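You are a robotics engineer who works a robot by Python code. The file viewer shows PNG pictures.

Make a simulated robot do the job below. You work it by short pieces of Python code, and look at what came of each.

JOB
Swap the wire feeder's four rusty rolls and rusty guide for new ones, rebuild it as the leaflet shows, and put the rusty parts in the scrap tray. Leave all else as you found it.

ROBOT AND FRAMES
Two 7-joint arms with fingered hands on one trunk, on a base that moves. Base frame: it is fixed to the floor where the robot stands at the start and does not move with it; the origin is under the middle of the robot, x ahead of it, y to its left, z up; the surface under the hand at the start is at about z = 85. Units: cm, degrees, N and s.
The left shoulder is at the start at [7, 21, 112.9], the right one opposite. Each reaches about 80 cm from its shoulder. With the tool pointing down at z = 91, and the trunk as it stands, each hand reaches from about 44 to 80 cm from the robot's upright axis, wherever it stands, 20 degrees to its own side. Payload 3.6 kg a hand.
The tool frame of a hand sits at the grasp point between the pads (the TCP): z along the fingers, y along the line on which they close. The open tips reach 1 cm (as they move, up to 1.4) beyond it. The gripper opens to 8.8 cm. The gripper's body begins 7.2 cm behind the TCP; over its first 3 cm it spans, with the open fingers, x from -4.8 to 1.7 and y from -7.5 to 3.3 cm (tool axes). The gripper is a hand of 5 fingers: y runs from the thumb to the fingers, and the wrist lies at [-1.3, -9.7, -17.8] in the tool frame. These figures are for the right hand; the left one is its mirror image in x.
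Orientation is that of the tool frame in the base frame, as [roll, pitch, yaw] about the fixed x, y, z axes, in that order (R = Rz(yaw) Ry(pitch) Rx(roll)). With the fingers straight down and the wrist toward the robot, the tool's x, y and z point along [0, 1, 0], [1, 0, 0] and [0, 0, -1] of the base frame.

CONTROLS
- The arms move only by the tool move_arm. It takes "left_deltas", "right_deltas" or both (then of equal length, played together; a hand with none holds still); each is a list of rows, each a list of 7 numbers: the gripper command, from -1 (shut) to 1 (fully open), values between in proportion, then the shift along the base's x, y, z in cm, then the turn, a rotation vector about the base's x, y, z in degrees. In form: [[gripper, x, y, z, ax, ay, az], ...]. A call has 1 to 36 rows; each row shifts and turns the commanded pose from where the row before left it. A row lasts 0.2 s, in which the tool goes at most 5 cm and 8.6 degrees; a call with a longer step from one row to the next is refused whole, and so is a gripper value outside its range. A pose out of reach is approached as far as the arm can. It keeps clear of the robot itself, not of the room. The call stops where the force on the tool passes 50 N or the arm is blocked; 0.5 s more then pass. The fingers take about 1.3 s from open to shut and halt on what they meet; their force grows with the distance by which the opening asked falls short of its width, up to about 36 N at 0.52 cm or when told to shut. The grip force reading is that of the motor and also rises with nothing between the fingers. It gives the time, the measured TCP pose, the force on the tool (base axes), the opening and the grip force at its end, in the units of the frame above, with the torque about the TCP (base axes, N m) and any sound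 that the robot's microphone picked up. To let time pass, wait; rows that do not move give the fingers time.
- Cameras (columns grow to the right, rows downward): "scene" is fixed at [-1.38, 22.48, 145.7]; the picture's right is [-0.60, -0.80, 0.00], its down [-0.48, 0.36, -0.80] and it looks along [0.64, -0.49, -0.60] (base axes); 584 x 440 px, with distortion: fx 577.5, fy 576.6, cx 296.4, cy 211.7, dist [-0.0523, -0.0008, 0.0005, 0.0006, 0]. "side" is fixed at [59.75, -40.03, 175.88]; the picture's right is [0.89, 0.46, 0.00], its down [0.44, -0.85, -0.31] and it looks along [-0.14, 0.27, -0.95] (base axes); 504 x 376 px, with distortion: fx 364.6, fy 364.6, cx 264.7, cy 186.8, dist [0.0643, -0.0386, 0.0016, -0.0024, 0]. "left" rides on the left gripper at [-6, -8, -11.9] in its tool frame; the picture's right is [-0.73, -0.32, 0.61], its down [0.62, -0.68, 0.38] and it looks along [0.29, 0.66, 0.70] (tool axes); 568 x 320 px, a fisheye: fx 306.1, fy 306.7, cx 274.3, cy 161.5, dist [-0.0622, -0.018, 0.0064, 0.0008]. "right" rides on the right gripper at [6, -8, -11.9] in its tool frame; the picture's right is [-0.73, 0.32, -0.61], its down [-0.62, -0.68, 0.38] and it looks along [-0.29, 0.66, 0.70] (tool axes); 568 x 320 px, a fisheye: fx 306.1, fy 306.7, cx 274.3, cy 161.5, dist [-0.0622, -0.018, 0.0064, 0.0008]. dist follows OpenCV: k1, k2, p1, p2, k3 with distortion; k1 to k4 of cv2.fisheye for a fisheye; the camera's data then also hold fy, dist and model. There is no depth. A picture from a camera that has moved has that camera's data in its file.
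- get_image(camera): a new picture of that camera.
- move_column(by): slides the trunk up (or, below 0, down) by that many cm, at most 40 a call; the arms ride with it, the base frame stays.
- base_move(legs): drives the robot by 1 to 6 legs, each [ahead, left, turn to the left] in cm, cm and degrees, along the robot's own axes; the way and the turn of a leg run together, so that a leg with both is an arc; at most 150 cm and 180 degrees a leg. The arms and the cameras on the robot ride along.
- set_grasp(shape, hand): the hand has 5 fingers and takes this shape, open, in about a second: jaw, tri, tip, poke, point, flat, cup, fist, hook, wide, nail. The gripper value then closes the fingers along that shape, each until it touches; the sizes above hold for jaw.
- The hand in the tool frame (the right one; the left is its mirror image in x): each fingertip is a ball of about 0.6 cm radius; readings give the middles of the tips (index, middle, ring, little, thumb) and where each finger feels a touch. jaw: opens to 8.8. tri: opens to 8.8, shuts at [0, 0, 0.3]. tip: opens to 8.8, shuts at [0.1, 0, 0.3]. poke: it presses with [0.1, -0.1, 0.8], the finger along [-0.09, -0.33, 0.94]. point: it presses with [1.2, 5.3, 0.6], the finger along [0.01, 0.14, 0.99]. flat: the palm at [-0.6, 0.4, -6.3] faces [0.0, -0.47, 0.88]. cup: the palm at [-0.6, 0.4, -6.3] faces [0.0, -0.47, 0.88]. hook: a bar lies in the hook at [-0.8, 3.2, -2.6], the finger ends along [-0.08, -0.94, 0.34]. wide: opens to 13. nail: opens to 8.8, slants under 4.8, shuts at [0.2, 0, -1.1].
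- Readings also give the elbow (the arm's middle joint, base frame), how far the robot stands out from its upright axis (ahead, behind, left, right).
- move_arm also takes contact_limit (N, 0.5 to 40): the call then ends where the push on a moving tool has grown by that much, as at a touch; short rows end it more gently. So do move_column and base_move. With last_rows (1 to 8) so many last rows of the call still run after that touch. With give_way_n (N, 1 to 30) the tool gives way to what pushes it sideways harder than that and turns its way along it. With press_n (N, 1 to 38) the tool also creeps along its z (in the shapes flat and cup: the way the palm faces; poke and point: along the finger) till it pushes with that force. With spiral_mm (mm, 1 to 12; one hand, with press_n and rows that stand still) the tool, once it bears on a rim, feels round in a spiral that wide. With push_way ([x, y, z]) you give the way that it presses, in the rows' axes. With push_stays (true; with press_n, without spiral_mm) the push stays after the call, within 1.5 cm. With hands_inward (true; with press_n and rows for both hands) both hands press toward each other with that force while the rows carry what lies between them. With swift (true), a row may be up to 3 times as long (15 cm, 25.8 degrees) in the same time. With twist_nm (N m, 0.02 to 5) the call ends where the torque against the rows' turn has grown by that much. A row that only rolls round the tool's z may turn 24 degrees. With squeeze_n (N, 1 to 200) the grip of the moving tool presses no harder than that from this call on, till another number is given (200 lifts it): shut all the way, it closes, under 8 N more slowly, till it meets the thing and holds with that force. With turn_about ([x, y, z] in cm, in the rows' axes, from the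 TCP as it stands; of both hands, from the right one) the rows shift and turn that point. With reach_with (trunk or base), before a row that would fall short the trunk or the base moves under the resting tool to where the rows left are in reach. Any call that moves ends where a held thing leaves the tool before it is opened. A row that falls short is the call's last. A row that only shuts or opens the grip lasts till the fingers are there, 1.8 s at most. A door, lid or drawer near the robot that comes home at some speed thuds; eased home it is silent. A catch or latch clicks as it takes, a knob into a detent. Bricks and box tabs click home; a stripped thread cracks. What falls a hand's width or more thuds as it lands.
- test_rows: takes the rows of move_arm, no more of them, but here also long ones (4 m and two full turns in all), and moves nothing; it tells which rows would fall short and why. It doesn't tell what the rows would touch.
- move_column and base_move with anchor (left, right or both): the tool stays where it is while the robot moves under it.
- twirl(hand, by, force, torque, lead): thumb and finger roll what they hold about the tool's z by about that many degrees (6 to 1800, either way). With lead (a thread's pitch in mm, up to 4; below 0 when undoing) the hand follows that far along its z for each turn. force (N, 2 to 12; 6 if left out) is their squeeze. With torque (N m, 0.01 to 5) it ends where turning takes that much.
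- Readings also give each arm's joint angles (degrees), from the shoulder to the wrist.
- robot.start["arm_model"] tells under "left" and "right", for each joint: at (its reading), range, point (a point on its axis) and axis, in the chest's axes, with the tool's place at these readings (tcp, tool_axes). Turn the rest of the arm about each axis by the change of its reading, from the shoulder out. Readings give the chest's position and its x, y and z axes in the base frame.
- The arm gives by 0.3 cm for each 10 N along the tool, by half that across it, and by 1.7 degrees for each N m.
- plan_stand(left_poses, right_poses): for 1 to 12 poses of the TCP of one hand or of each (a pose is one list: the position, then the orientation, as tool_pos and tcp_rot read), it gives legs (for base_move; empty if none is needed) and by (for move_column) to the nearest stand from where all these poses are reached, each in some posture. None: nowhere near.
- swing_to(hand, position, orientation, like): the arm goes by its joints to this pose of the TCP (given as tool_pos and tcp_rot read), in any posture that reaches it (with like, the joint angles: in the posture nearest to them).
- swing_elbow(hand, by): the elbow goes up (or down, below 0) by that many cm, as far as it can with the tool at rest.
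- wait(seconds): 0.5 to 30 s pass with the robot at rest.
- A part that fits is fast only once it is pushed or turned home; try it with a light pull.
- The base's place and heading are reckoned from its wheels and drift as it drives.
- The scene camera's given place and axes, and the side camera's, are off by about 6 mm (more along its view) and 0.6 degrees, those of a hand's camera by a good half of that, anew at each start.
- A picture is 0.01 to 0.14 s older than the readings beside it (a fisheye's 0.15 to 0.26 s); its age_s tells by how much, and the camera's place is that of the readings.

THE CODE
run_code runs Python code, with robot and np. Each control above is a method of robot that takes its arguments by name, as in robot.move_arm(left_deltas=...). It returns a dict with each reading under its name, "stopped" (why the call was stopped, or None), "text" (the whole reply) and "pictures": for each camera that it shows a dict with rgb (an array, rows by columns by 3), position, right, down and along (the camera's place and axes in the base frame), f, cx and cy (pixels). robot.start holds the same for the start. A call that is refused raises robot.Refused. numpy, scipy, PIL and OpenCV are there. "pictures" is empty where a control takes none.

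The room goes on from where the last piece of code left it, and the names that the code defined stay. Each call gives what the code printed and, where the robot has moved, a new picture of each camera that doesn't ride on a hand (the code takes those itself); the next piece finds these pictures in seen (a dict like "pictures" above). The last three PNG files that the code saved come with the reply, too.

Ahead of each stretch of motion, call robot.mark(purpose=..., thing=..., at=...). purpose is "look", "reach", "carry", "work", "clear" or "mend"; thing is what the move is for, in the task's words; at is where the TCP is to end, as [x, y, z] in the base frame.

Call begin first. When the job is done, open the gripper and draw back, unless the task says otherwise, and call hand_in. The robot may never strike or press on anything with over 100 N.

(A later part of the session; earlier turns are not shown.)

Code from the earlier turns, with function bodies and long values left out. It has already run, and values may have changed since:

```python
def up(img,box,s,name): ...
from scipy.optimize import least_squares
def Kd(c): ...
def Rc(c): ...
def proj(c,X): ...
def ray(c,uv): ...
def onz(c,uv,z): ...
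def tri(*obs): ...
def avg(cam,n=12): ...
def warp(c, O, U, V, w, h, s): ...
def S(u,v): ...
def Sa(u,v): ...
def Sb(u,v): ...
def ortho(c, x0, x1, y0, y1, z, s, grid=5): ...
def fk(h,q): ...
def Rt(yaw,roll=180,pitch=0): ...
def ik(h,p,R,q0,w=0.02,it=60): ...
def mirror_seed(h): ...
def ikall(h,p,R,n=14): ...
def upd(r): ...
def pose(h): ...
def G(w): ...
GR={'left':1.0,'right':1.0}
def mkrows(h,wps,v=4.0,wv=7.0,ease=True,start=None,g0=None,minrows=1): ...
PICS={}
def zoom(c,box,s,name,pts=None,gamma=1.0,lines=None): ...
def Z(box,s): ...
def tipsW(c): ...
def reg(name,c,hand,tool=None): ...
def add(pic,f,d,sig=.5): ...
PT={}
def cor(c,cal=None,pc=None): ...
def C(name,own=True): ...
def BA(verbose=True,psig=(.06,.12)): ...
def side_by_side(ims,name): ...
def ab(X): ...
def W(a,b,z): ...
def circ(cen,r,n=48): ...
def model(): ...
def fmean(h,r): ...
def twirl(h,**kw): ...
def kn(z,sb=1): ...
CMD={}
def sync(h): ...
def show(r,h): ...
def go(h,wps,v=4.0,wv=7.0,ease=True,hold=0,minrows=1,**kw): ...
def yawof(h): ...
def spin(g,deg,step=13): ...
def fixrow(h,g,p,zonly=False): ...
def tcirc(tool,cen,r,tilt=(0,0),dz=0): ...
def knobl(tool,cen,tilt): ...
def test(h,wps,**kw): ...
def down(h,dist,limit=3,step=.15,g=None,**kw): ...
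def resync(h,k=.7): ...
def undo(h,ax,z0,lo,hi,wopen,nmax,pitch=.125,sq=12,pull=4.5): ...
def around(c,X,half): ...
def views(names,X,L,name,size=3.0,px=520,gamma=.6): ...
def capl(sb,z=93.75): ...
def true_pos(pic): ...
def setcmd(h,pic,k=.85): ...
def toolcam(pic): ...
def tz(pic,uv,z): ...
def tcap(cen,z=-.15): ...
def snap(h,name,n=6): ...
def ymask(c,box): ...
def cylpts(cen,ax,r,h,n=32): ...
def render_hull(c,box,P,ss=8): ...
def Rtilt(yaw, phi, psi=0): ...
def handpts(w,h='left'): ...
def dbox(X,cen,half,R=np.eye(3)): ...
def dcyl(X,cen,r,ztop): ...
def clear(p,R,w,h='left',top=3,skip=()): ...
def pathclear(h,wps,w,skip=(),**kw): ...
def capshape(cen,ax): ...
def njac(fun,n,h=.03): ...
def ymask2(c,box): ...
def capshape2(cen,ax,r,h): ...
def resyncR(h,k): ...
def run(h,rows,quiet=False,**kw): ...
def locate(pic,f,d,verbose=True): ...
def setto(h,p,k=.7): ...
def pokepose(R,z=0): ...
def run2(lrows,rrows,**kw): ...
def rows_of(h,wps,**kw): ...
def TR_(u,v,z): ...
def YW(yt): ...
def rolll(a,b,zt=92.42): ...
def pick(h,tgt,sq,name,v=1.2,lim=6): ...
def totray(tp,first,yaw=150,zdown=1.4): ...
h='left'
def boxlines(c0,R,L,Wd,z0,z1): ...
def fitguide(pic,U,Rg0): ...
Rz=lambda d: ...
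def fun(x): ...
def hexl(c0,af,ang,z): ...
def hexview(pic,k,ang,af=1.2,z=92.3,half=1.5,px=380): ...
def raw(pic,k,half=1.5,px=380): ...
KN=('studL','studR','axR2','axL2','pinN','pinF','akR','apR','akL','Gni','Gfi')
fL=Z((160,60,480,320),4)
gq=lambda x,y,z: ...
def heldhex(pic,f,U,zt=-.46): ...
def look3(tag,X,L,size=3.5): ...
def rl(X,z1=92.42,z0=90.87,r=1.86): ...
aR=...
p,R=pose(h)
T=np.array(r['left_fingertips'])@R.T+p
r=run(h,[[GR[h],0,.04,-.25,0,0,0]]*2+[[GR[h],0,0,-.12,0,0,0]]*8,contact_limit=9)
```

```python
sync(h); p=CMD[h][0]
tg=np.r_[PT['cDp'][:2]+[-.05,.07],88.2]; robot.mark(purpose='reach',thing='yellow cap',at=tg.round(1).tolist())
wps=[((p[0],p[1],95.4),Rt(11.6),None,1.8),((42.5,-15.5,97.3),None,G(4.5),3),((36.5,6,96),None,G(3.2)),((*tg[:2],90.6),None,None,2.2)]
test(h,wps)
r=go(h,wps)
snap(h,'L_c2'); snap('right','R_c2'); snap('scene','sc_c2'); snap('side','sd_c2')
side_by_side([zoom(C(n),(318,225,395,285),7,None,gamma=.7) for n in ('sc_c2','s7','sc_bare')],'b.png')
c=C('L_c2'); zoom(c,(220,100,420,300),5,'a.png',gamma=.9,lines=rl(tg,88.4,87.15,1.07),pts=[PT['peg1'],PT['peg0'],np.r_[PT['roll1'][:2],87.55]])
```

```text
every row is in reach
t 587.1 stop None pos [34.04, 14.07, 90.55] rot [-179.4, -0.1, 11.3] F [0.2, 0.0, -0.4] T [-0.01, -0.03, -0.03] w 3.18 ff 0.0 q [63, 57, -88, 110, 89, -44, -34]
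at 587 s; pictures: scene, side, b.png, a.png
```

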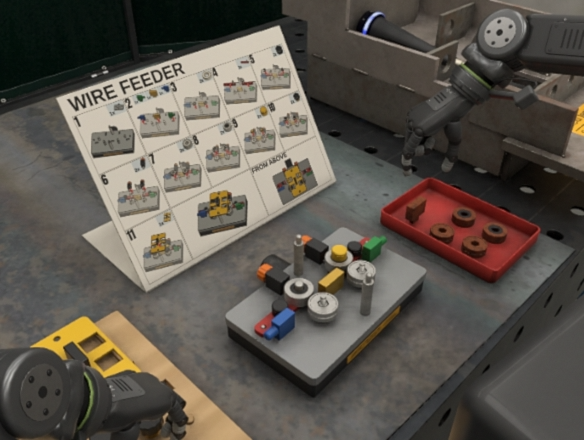

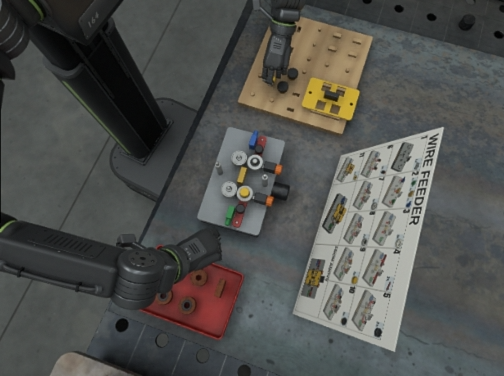

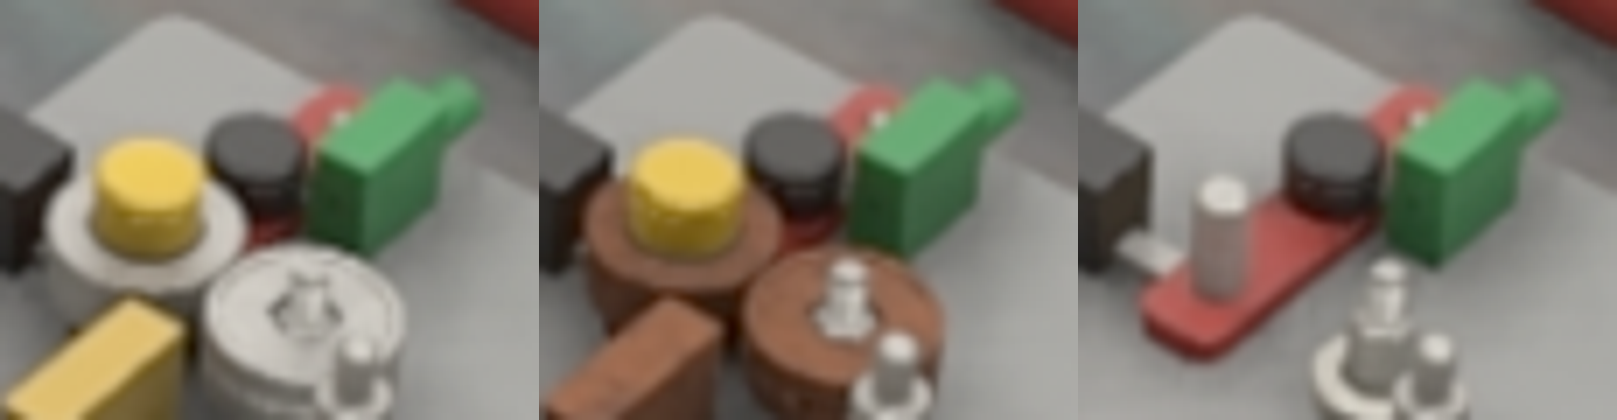

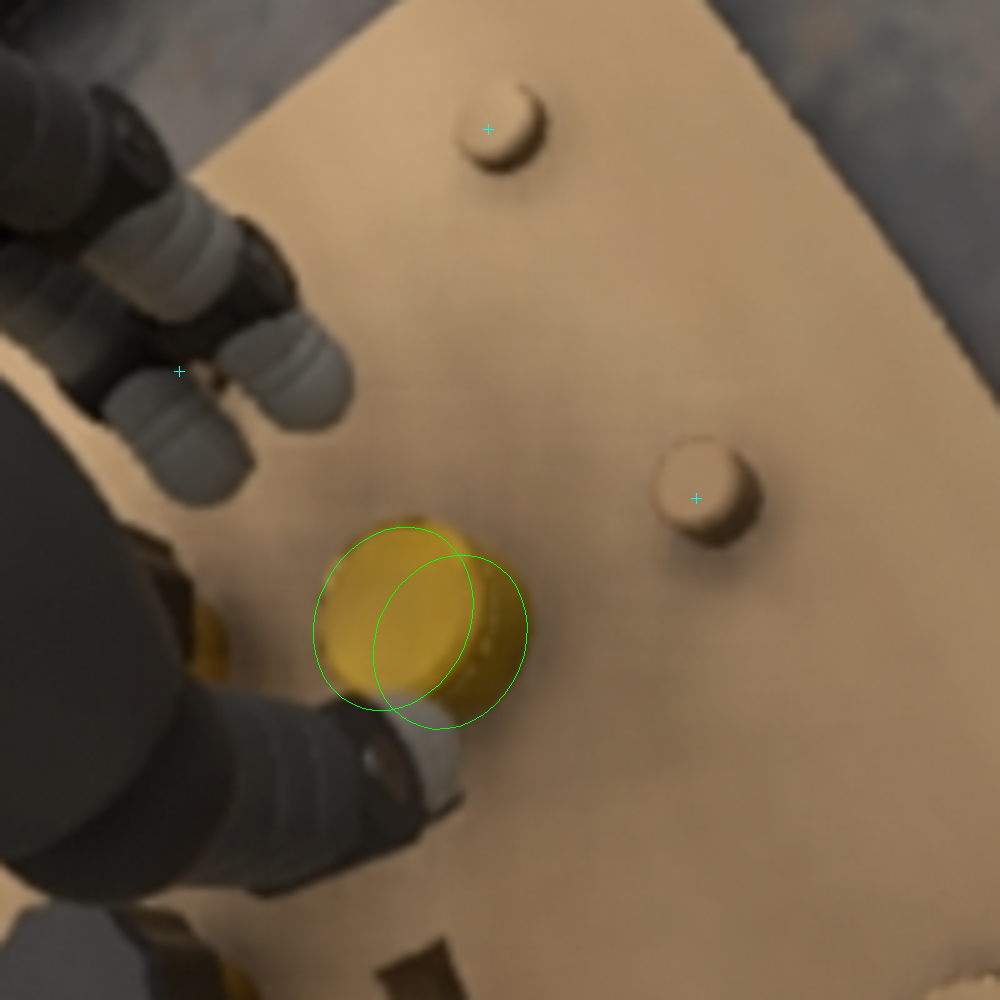

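```python
r=pick(h,np.array([34.15,13.9,88.2]),10,'L_c2b',lim=4)
if not r['stopped']:
    aL=PT['axL'].copy(); robot.mark(purpose='carry',thing='yellow cap',at=np.r_[aL[:2],93.4].round(1).tolist())
    p=CMD[h][0]
    wps=[((p[0],p[1],90.6),None,None,1.5),((35.5,9,94.5),None),((39.5,-3,96.4),None),(np.r_[aL[:2]+[-.4,1.0],96.0],None,None,2.5),(np.r_[aL[:2]+[-.05,-.05],94.75],None,None,.9)]
    test(h,wps)
    r=go(h,wps)
    snap(h,'L_c2d'); snap('right','R_c2d'); snap('scene','sc_c2d')
    zoom(C('L_c2d'),(160,60,480,320),4,'a.png',gamma=.8,pts=[PT[k] for k in KN])
    bs=(278,258,320,306)
    side_by_side([zoom(C(n),bs,12,None,gamma=.8) for n in ('sc_c2d','sc_c2','s4','s5')],'c.png')
    side_by_side([zoom(C(n),(190,0,250,60),12,None,gamma=.8) for n in ('R_c2d','R_c2')],'b.png')
```

```text
t 588.6 stop None pos [34.01, 14.05, 88.4] rot [-179.4, -0.1, 11.3] F [-0.3, -0.1, 0.1] T [0.03, -0.02, 0.0] w 3.18 ff 0.0 q [62, 56, -91, 107, 89, -41, -36]
t 591.0 stop None pos [34.07, 13.98, 88.17] rot [-179.4, -0.1, 11.4] F [-0.03, -0.18, 0.48] T [-0.02, -0.05, -0.01] w 1.48 ff 9.7 q [62, 56, -91, 107, 89, -41, -36]
[[-0.77, 1.21, 0.34], [0.81, 1.38, 0.25], [2.22, -0.46, -5.38], [3.03, -0.51, -5.89], [0.01, -1.46, 0.21]] [[-0.52, 0.83, 0.53], [0.62, 1.02, 0.35], None, None, [0.14, -1.07, 0.25]]
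every row is in reach
t 594.2 stop None pos [42.38, -11.55, 94.61] rot [-179.3, -0.1, 11.3] F [0.1, -0.6, -0.2] T [0.0, 0.0, 0.01] w 1.39 ff 10.0 q [73, 10, -88, 76, 84, -50, -17]
at 594 s; pictures: scene, side, a.png, b.png
```

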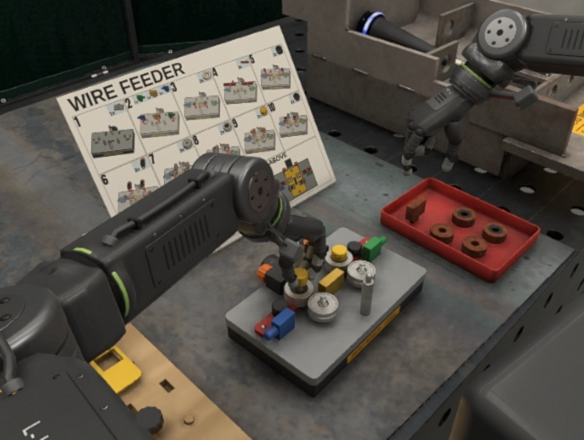

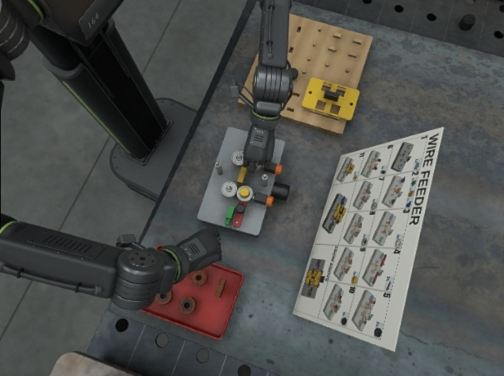

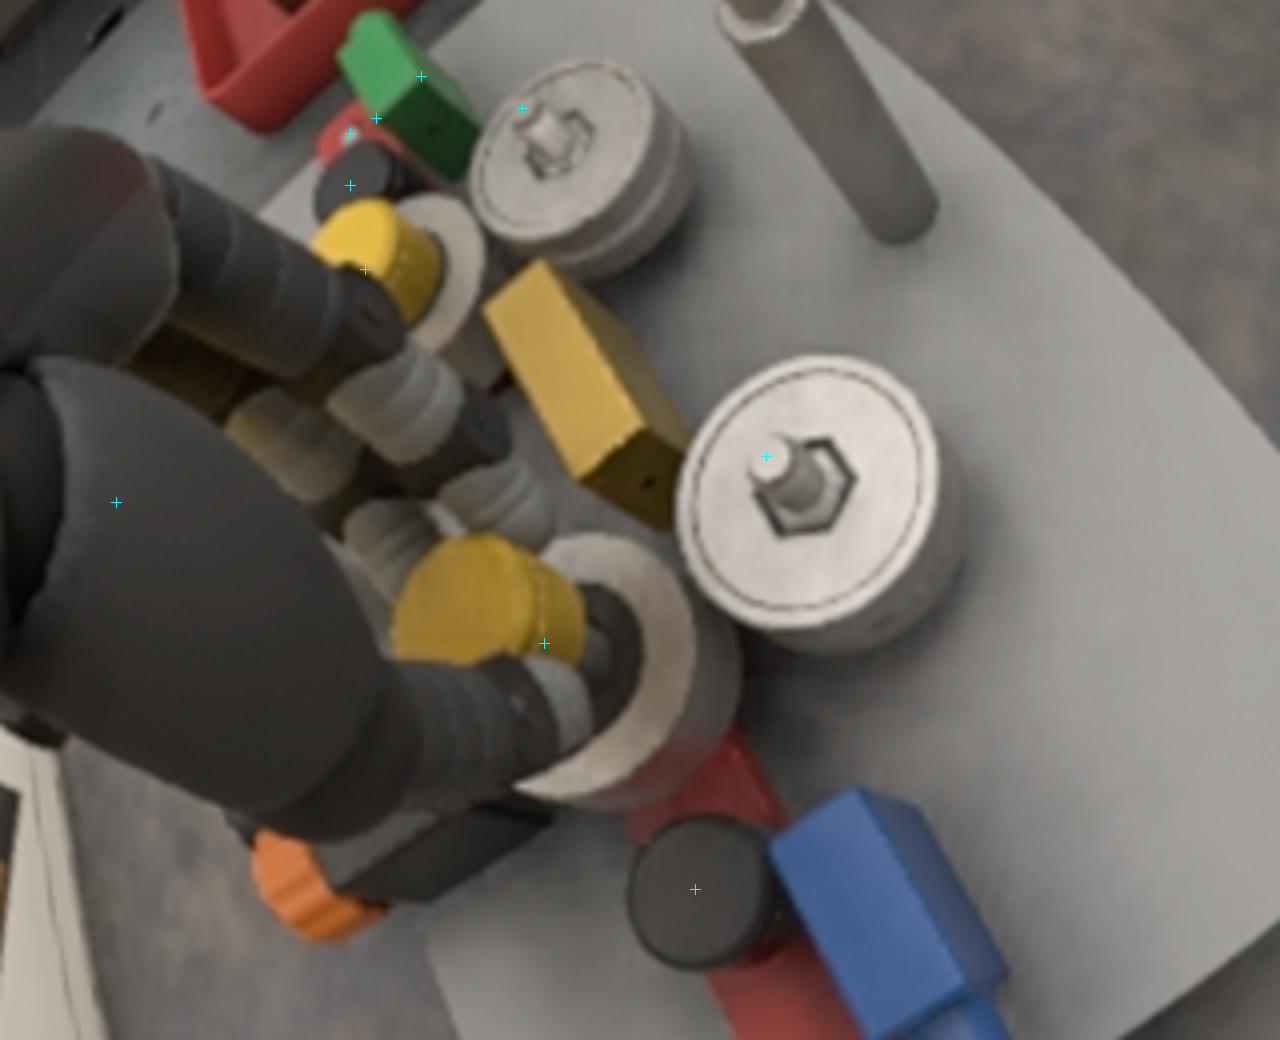

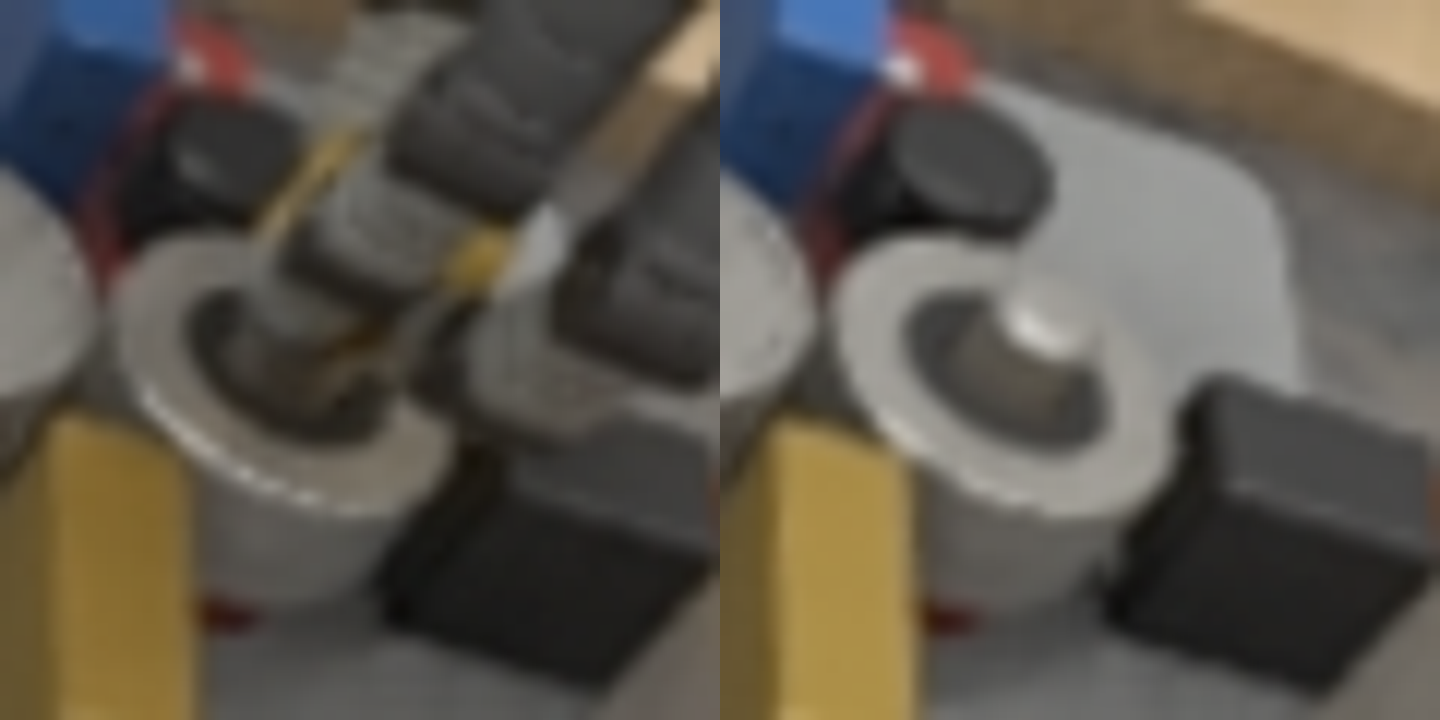

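```python
pT=locate('L_c2d',fL,{'studL':(771,459),'studR':(526,113),'akL':(699,893),'akR':(354,190),'apR':(352,138),'Gni':(423,80),'Gfi':(378,122)})
def truecam(n):
    tc_=toolcam(n); p,R=PICS[n]['true']; c=dict(tc_); c['position']=p+R@tc_['position']
    for k in ('right','down','along'): c[k]=R@tc_[k]
    c['rgb']=PICS[n]['rgb']; return c
c=truecam('L_c2d')
def fitcirc(c,uvs,z,r):
    P=np.array([onz(c,u,z) for u in uvs])[:,:2]
    s=least_squares(lambda x:np.linalg.norm(P-x,axis=1)-r,P.mean(0)+(c['along'][:2]*0)); return s.x,s.fun.round(2)
rollc=np.array([onz(c,fL(*u),92.42) for u in [(600,533),(650,548),(685,590),(697,645),(683,705),(640,758),(580,788),(530,790)]])[:,:2]
s=least_squares(lambda x:np.linalg.norm(rollc-x[:2],axis=1)-x[2],np.r_[aL[:2],1.9]); print('roll',s.x.round(2),s.fun.round(2))
s=least_squares(lambda x:np.linalg.norm(rollc-x[:2],axis=1)-1.88,aL[:2]); print('roll r1.88',s.x.round(2))
for dz in (.25,.35,.45):
    print(dz,onz(c,fL(464,606),pT[2]+dz).round(2))
bs=(278,258,320,306)
side_by_side([zoom(C(n),bs,12,None,gamma=.8,lines=rl(aL,95.0,93.65,1.05)) for n in ('sc_c2d','sc_c2','s4')],'c.png')
zoom(c,(245,170,355,270),8,'a.png',gamma=.8,lines=rl(aL,95.0,93.65,1.05)+rl(aL,92.42,92.42,1.88))
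```

```text
located [ 42.39 -11.57  94.73] off [ 0.01 -0.02  0.12 -0.12 -0.   -0.08] res 0.23 cmd [ 42.41 -11.5   94.71]
roll [ 42.42 -11.5    1.9 ] [-0.02 -0.01  0.01  0.03  0.02 -0.04 -0.04  0.05]
roll r1.88 [ 42.4  -11.48]
0.25 [ 42.41 -11.61  94.98]
0.35 [ 42.35 -11.55  95.08]
0.45 [ 42.29 -11.49  95.18]
at 594 s; pictures: c.png, a.png
```

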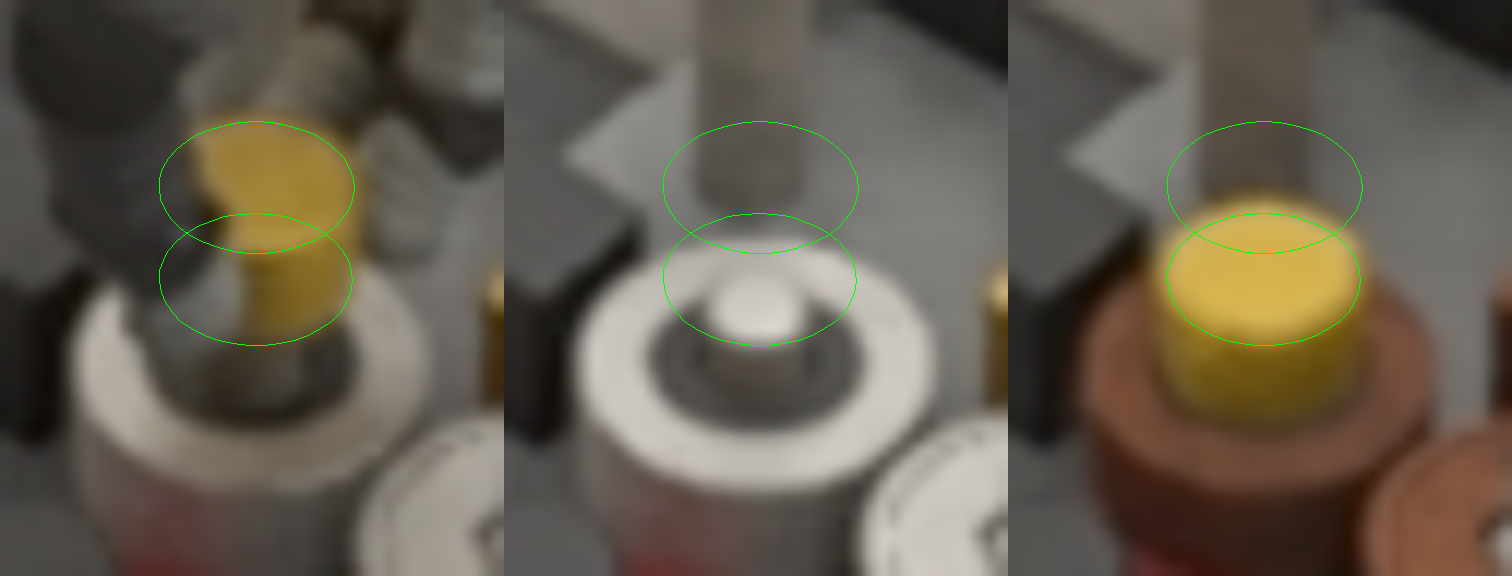

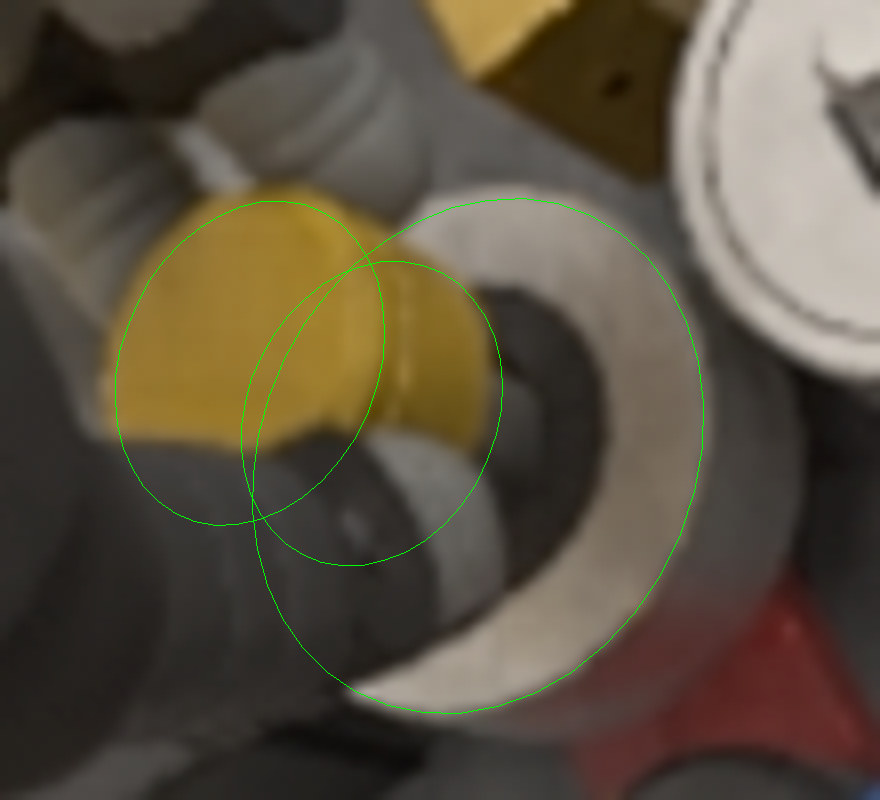

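```python
robot.mark(purpose='work',thing='yellow cap',at=np.r_[aL[:2],93.4].round(1).tolist())
rows=[[-1,.05,.06,-.12,0,0,0]]+[[-1,0,0,-.12,0,0,0]]*4+[[-1,0,0,-.15,0,0,0]]*6
r=run(h,rows,contact_limit=7)
look3('c2e',np.r_[aL[:2],93.3],rl(aL,93.75,92.45,1.05),size=2.4); print(r.get('left_touch'))
side_by_side([zoom(C(n),bs,12,None,gamma=.8) for n in ('sc_c2e','s4')],'c.png')
```

```text
t 597.5 stop stopped in row 11 (left hand): the force on the tool changed by as muc pos [42.26, -11.48, 93.29] rot [-179.4, -0.1, 11.3] F [-1.3, -0.1, 3.7] T [0.0, -0.01, -0.01] w 1.51 ff 10.2 q [72, 10, -88, 75, 83, -49, -18]
  >> ['heard: snap']
[[-0.44, 0.82, 0.45], [0.5, 1.02, 0.17], None, None, [-0.04, -1.07, 0.21]]
at 597 s; pictures: scene, side, b.png, c.png
```

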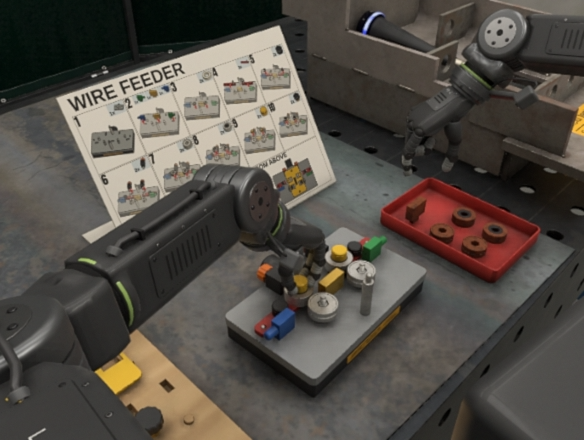

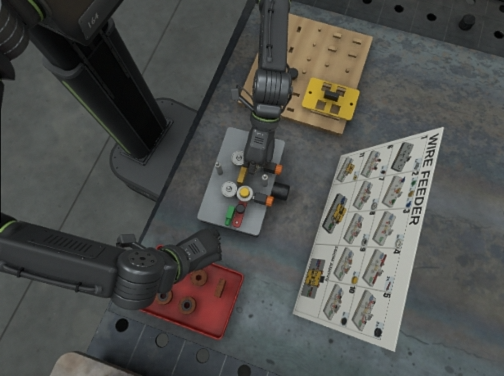

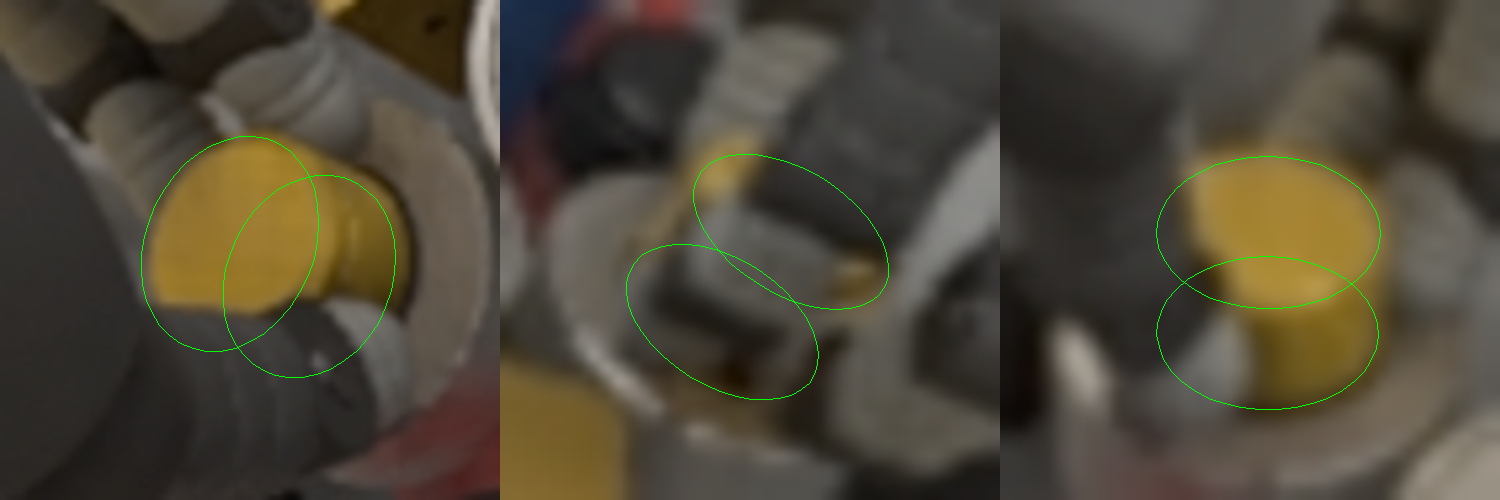

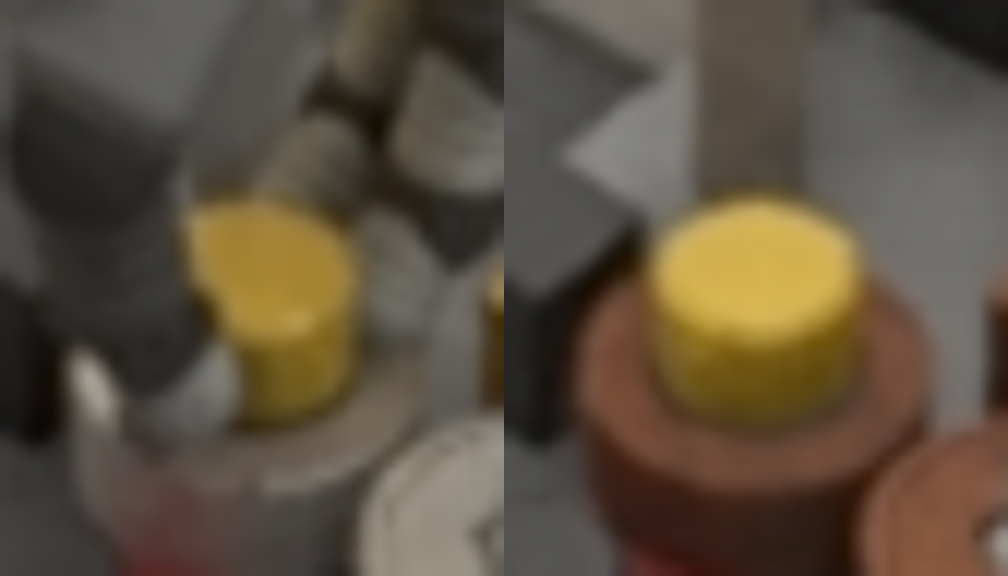

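```python
z0=pose(h)[0][2]
for dz in (.12,.06,.05,.05):
    r=run(h,[[-1,0,0,dz,0,0,0]]+[[-1,0,0,0,0,0,0]]*3)
    F=r.get('left_mean force') or r['left_wrist_force']
    if F[2]<-1.0: break
look3('c2f',np.r_[aL[:2],93.3],rl(aL,93.75,92.45,1.05),size=2.4)
side_by_side([zoom(C(n),(255,258,320,335),8,None,gamma=.7) for n in ('sc_c2e','sc_c2f','s4')],'c.png')
```

```text
t 598.7 stop None pos [42.34, -11.36, 93.56] rot [-179.4, -0.1, 11.3] F [-0.03, -0.53, 0.68] T [-0.03, 0.0, -0.01] w 1.47 ff 10.0 q [72, 10, -88, 75, 83, -49, -17]
t 599.6 stop None pos [42.29, -11.42, 93.43] rot [-179.4, -0.1, 11.3] F [0.2, -0.94, -0.13] T [-0.04, -0.02, -0.06] w 1.46 ff 9.7 q [72, 10, -88, 75, 83, -49, -18]
t 600.5 stop None pos [42.28, -11.4, 93.46] rot [-179.4, -0.1, 11.3] F [-1.18, -0.23, 0.02] T [-0.06, -0.02, -0.01] w 1.44 ff 10.3 q [72, 10, -88, 75, 83, -49, -18]
t 601.6 stop None pos [42.34, -11.4, 93.52] rot [-179.4, -0.1, 11.3] F [-0.53, -0.14, -2.07] T [-0.01, 0.02, -0.04] w 1.4 ff 10.0 q [72, 10, -88, 76, 83, -49, -17]
at 602 s; pictures: scene, side, b.png, c.png
```

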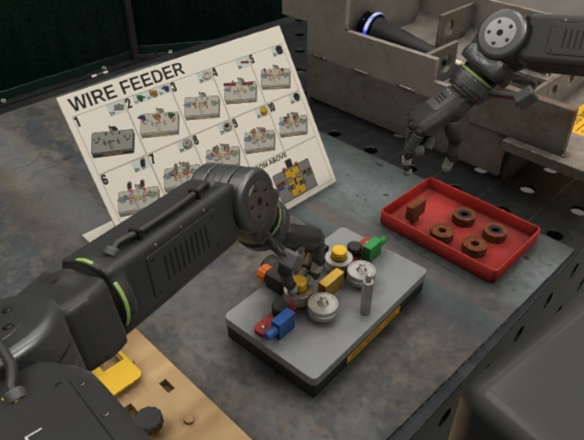

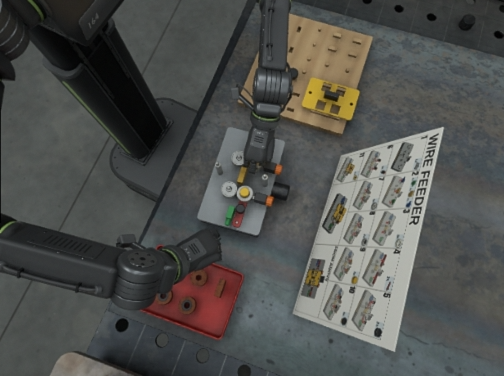

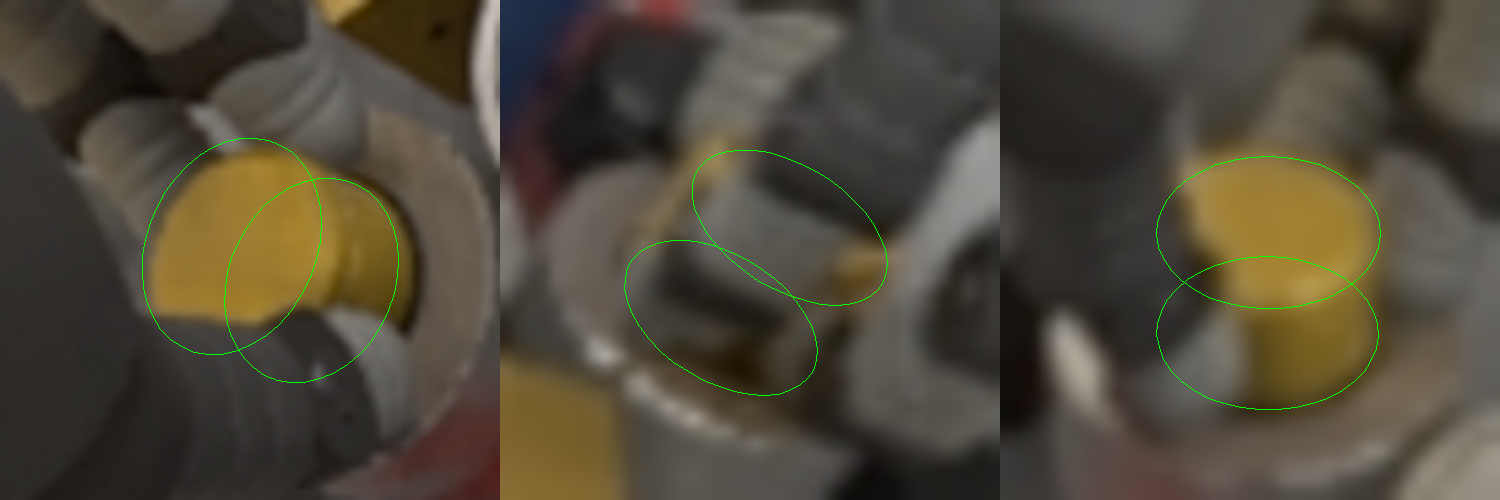

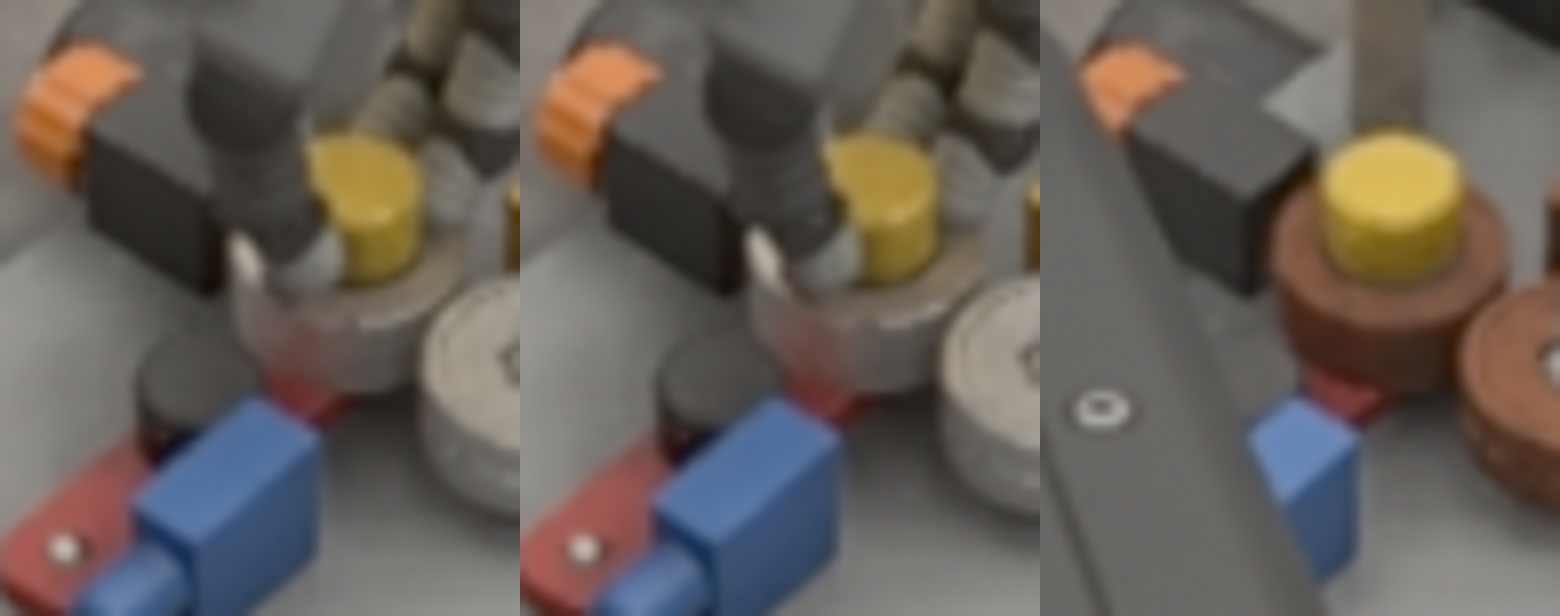

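```python
robot.mark(purpose='clear',thing='yellow cap',at=[40,-2,97.5])
run(h,[[G(2.8),0,0,0,0,0,0]],quiet=True)
sync(h); p=CMD[h][0]
go(h,[((p[0],p[1],95.4),Rt(11.6),G(2.8),1.8),((41.2,-7.5,97.3),Rt(22),G(3.5),3),((39.8,0,97.5),Rt(38),G(5))],quiet=True)
kA=np.array([38.03,12.42,89.45]); robot.mark(purpose='reach',thing='knob',at=kA.tolist())
upd(robot.set_grasp(shape='tip',hand='left')); GR[h]=1
wps=[((38.5,9,95.5),Rt(65),G(4.4)),((*kA[:2],92.0),Rt(80),None,2.0)]
test(h,wps)
r=go(h,wps)
snap(h,'L_kA'); snap('right','R_kA'); snap('scene','sc_kA'); snap('side','sd_kA')
side_by_side([zoom(C(n),(250,225,395,345),5,None,gamma=.7) for n in ('sc_kA','scene2')],'b.png')
c=C('L_kA'); zoom(c,(200,80,440,320),4.5,'a.png',gamma=.8,lines=rl(kA,89.6,88.4,1.5),pts=[PT[k] for k in ('peg1','peg0','sl1','sl2','sl3')])
print(r['left_fingertips'],{k:PT[k].round(2) for k in PT if k.startswith('k')})
```

```text
every row is in reach
t 608.3 stop None pos [38.16, 12.42, 92.0] rot [179.8, 0.2, 79.7] F [-0.3, 0.3, -1.0] T [0.0, 0.0, 0.0] w 4.3 ff 0.1 q [61, 49, -86, 121, 29, -69, 71]
[[-0.03, 2.81, 0.29], [0.67, -0.21, -3.89], [2.08, -0.59, -4.58], [3.05, -0.79, -5.2], [0.0, -2.94, 0.32]] {'kL': array([ 38.5 , -12.22,  94.75]), 'kR': array([ 40.12, -20.43,  94.96])}
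at 608 s; pictures: scene, side, b.png, a.png
```

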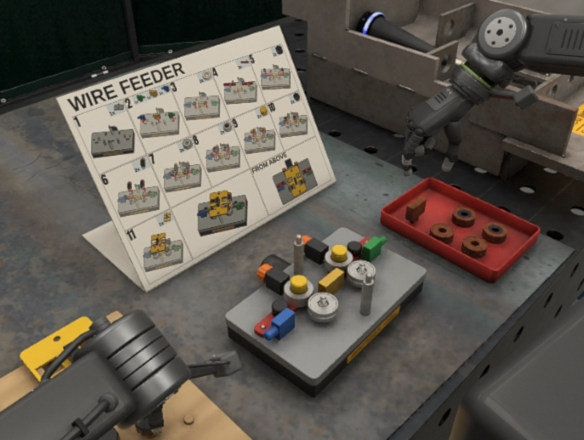

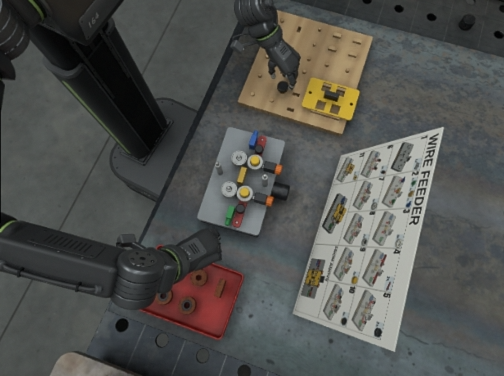

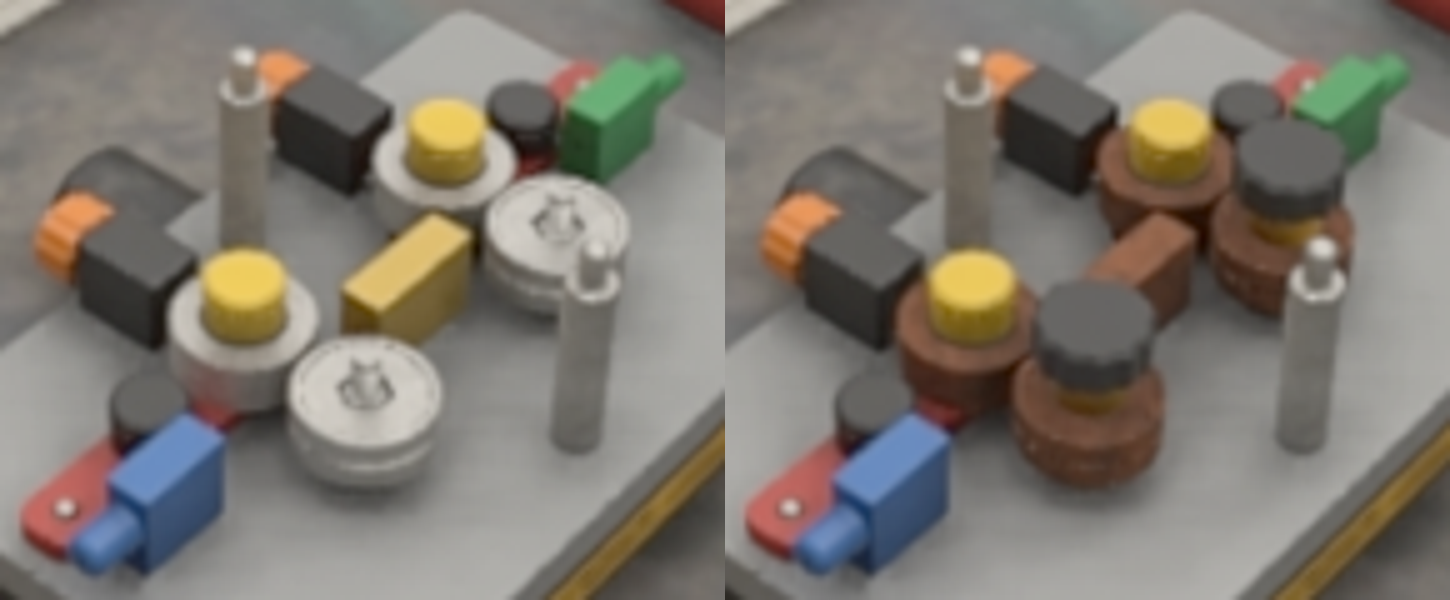

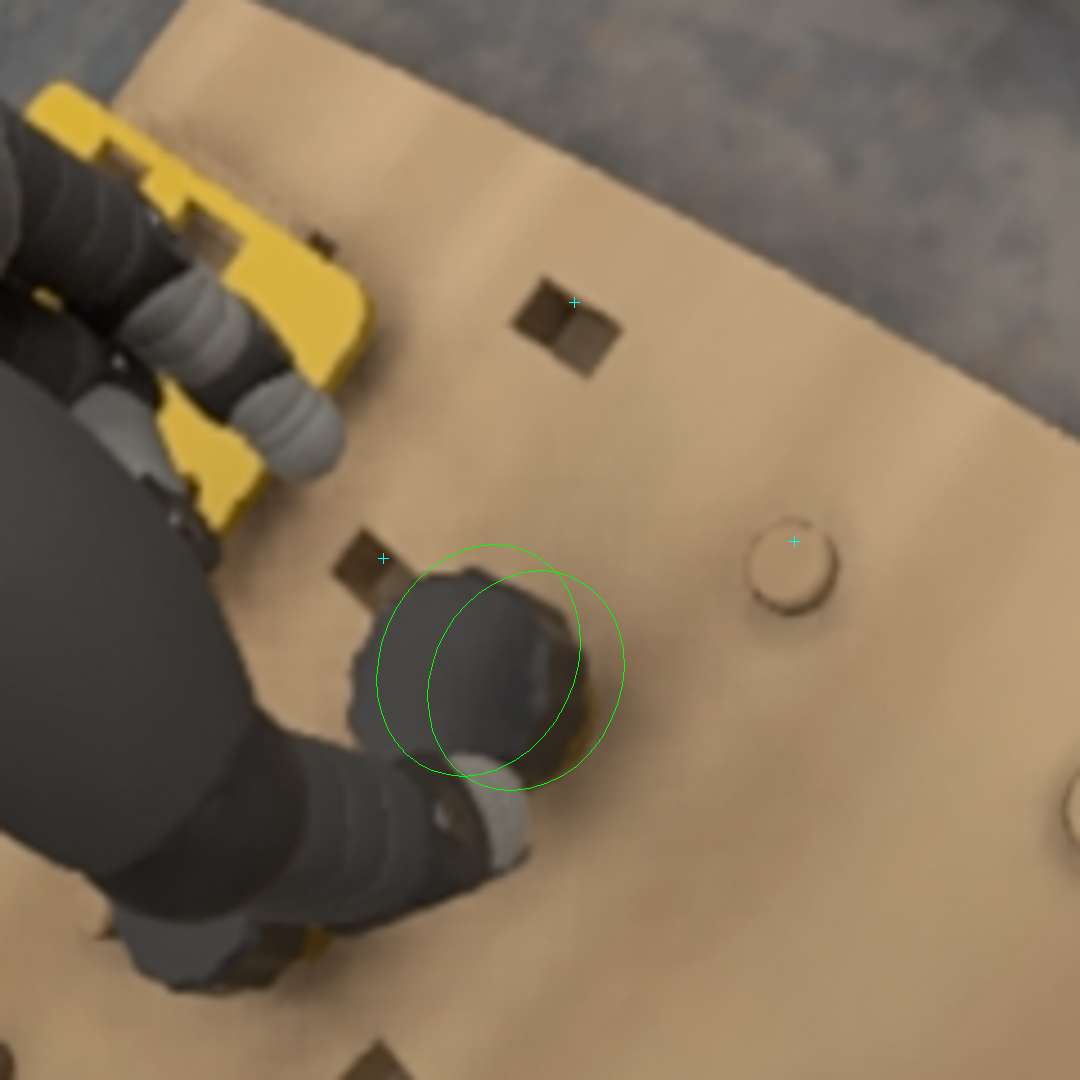

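```python
f=Z((200,80,440,320),4.5)
pT=locate('L_kA',f,{'sl1':(567,328),'peg1':(790,563)})
c=truecam('L_kA'); kc=onz(c,f(449,686),89.6); print(kc.round(2),'rel',(kc-pT).round(2))
for n in ('L_g94b','L_d3'): pass
print(onz(C('L_g94'),(466.0,106.3),89.6).round(2),onz(C('L_g94'),(407.1,130.8),89.6).round(2))
zoom(c,(260,190,350,270),10,'a.png',gamma=.6,lines=rl(kc,89.6,88.4,1.5))
```

```text
located [38.32 12.13 92.04] off [ 0.16 -0.29  0.04 -0.03 -0.03 -0.08] res 0.64 cmd [38.07 12.42 92.  ]
[38.21 12.65 89.6 ] rel [-0.11  0.52 -2.44]
[38.31 12.74 89.6 ] [38.89 17.65 89.6 ]
at 608 s; pictures: a.png
```

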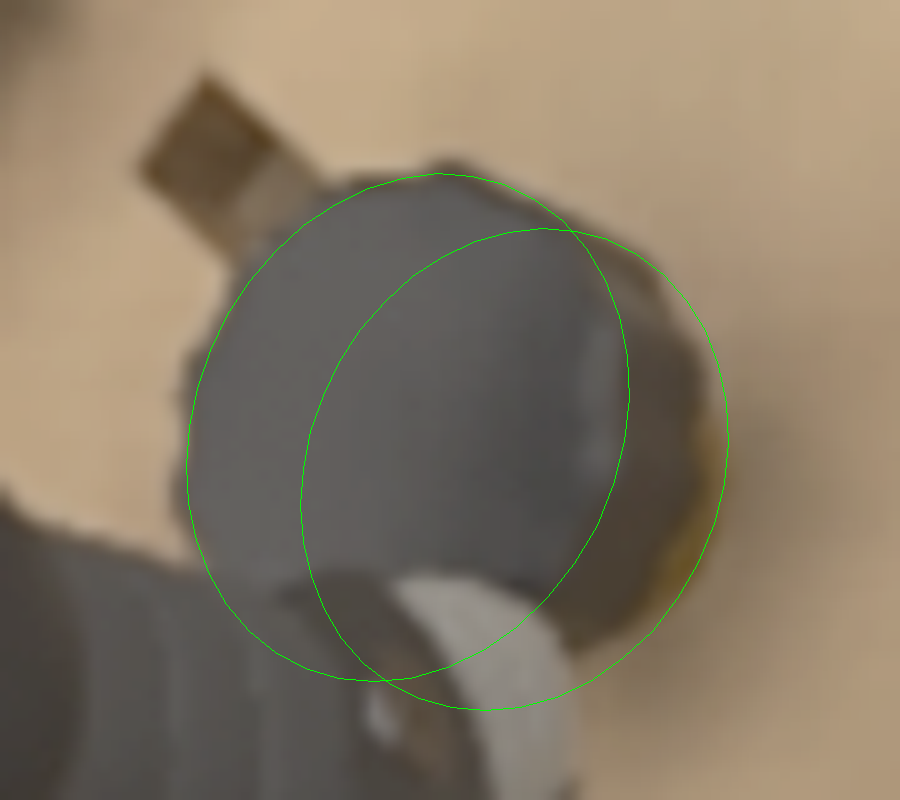

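```python
p=CMD[h][0]; tg=np.r_[p[:2]+[-.06,.48],89.38]
r=go(h,[((*tg[:2],90.8),None,None,1.2),(tg,None,None,.8)],contact_limit=4)
snap(h,'L_kA1'); c=C('L_kA1'); p,R=pose(h)
zoom(c,(240,160,350,270),8,'a.png',gamma=.6,lines=rl(p,p[2]+.2,p[2]-1.0,1.5))
```

```text
t 610.0 stop None pos [38.0, 12.78, 89.45] rot [179.9, 0.0, 79.7] F [-0.4, -1.0, 0.0] T [0.01, -0.03, -0.02] w 4.3 ff 0.1 q [58, 49, -88, 118, 25, -66, 72]
at 610 s; pictures: scene, side, a.png
```

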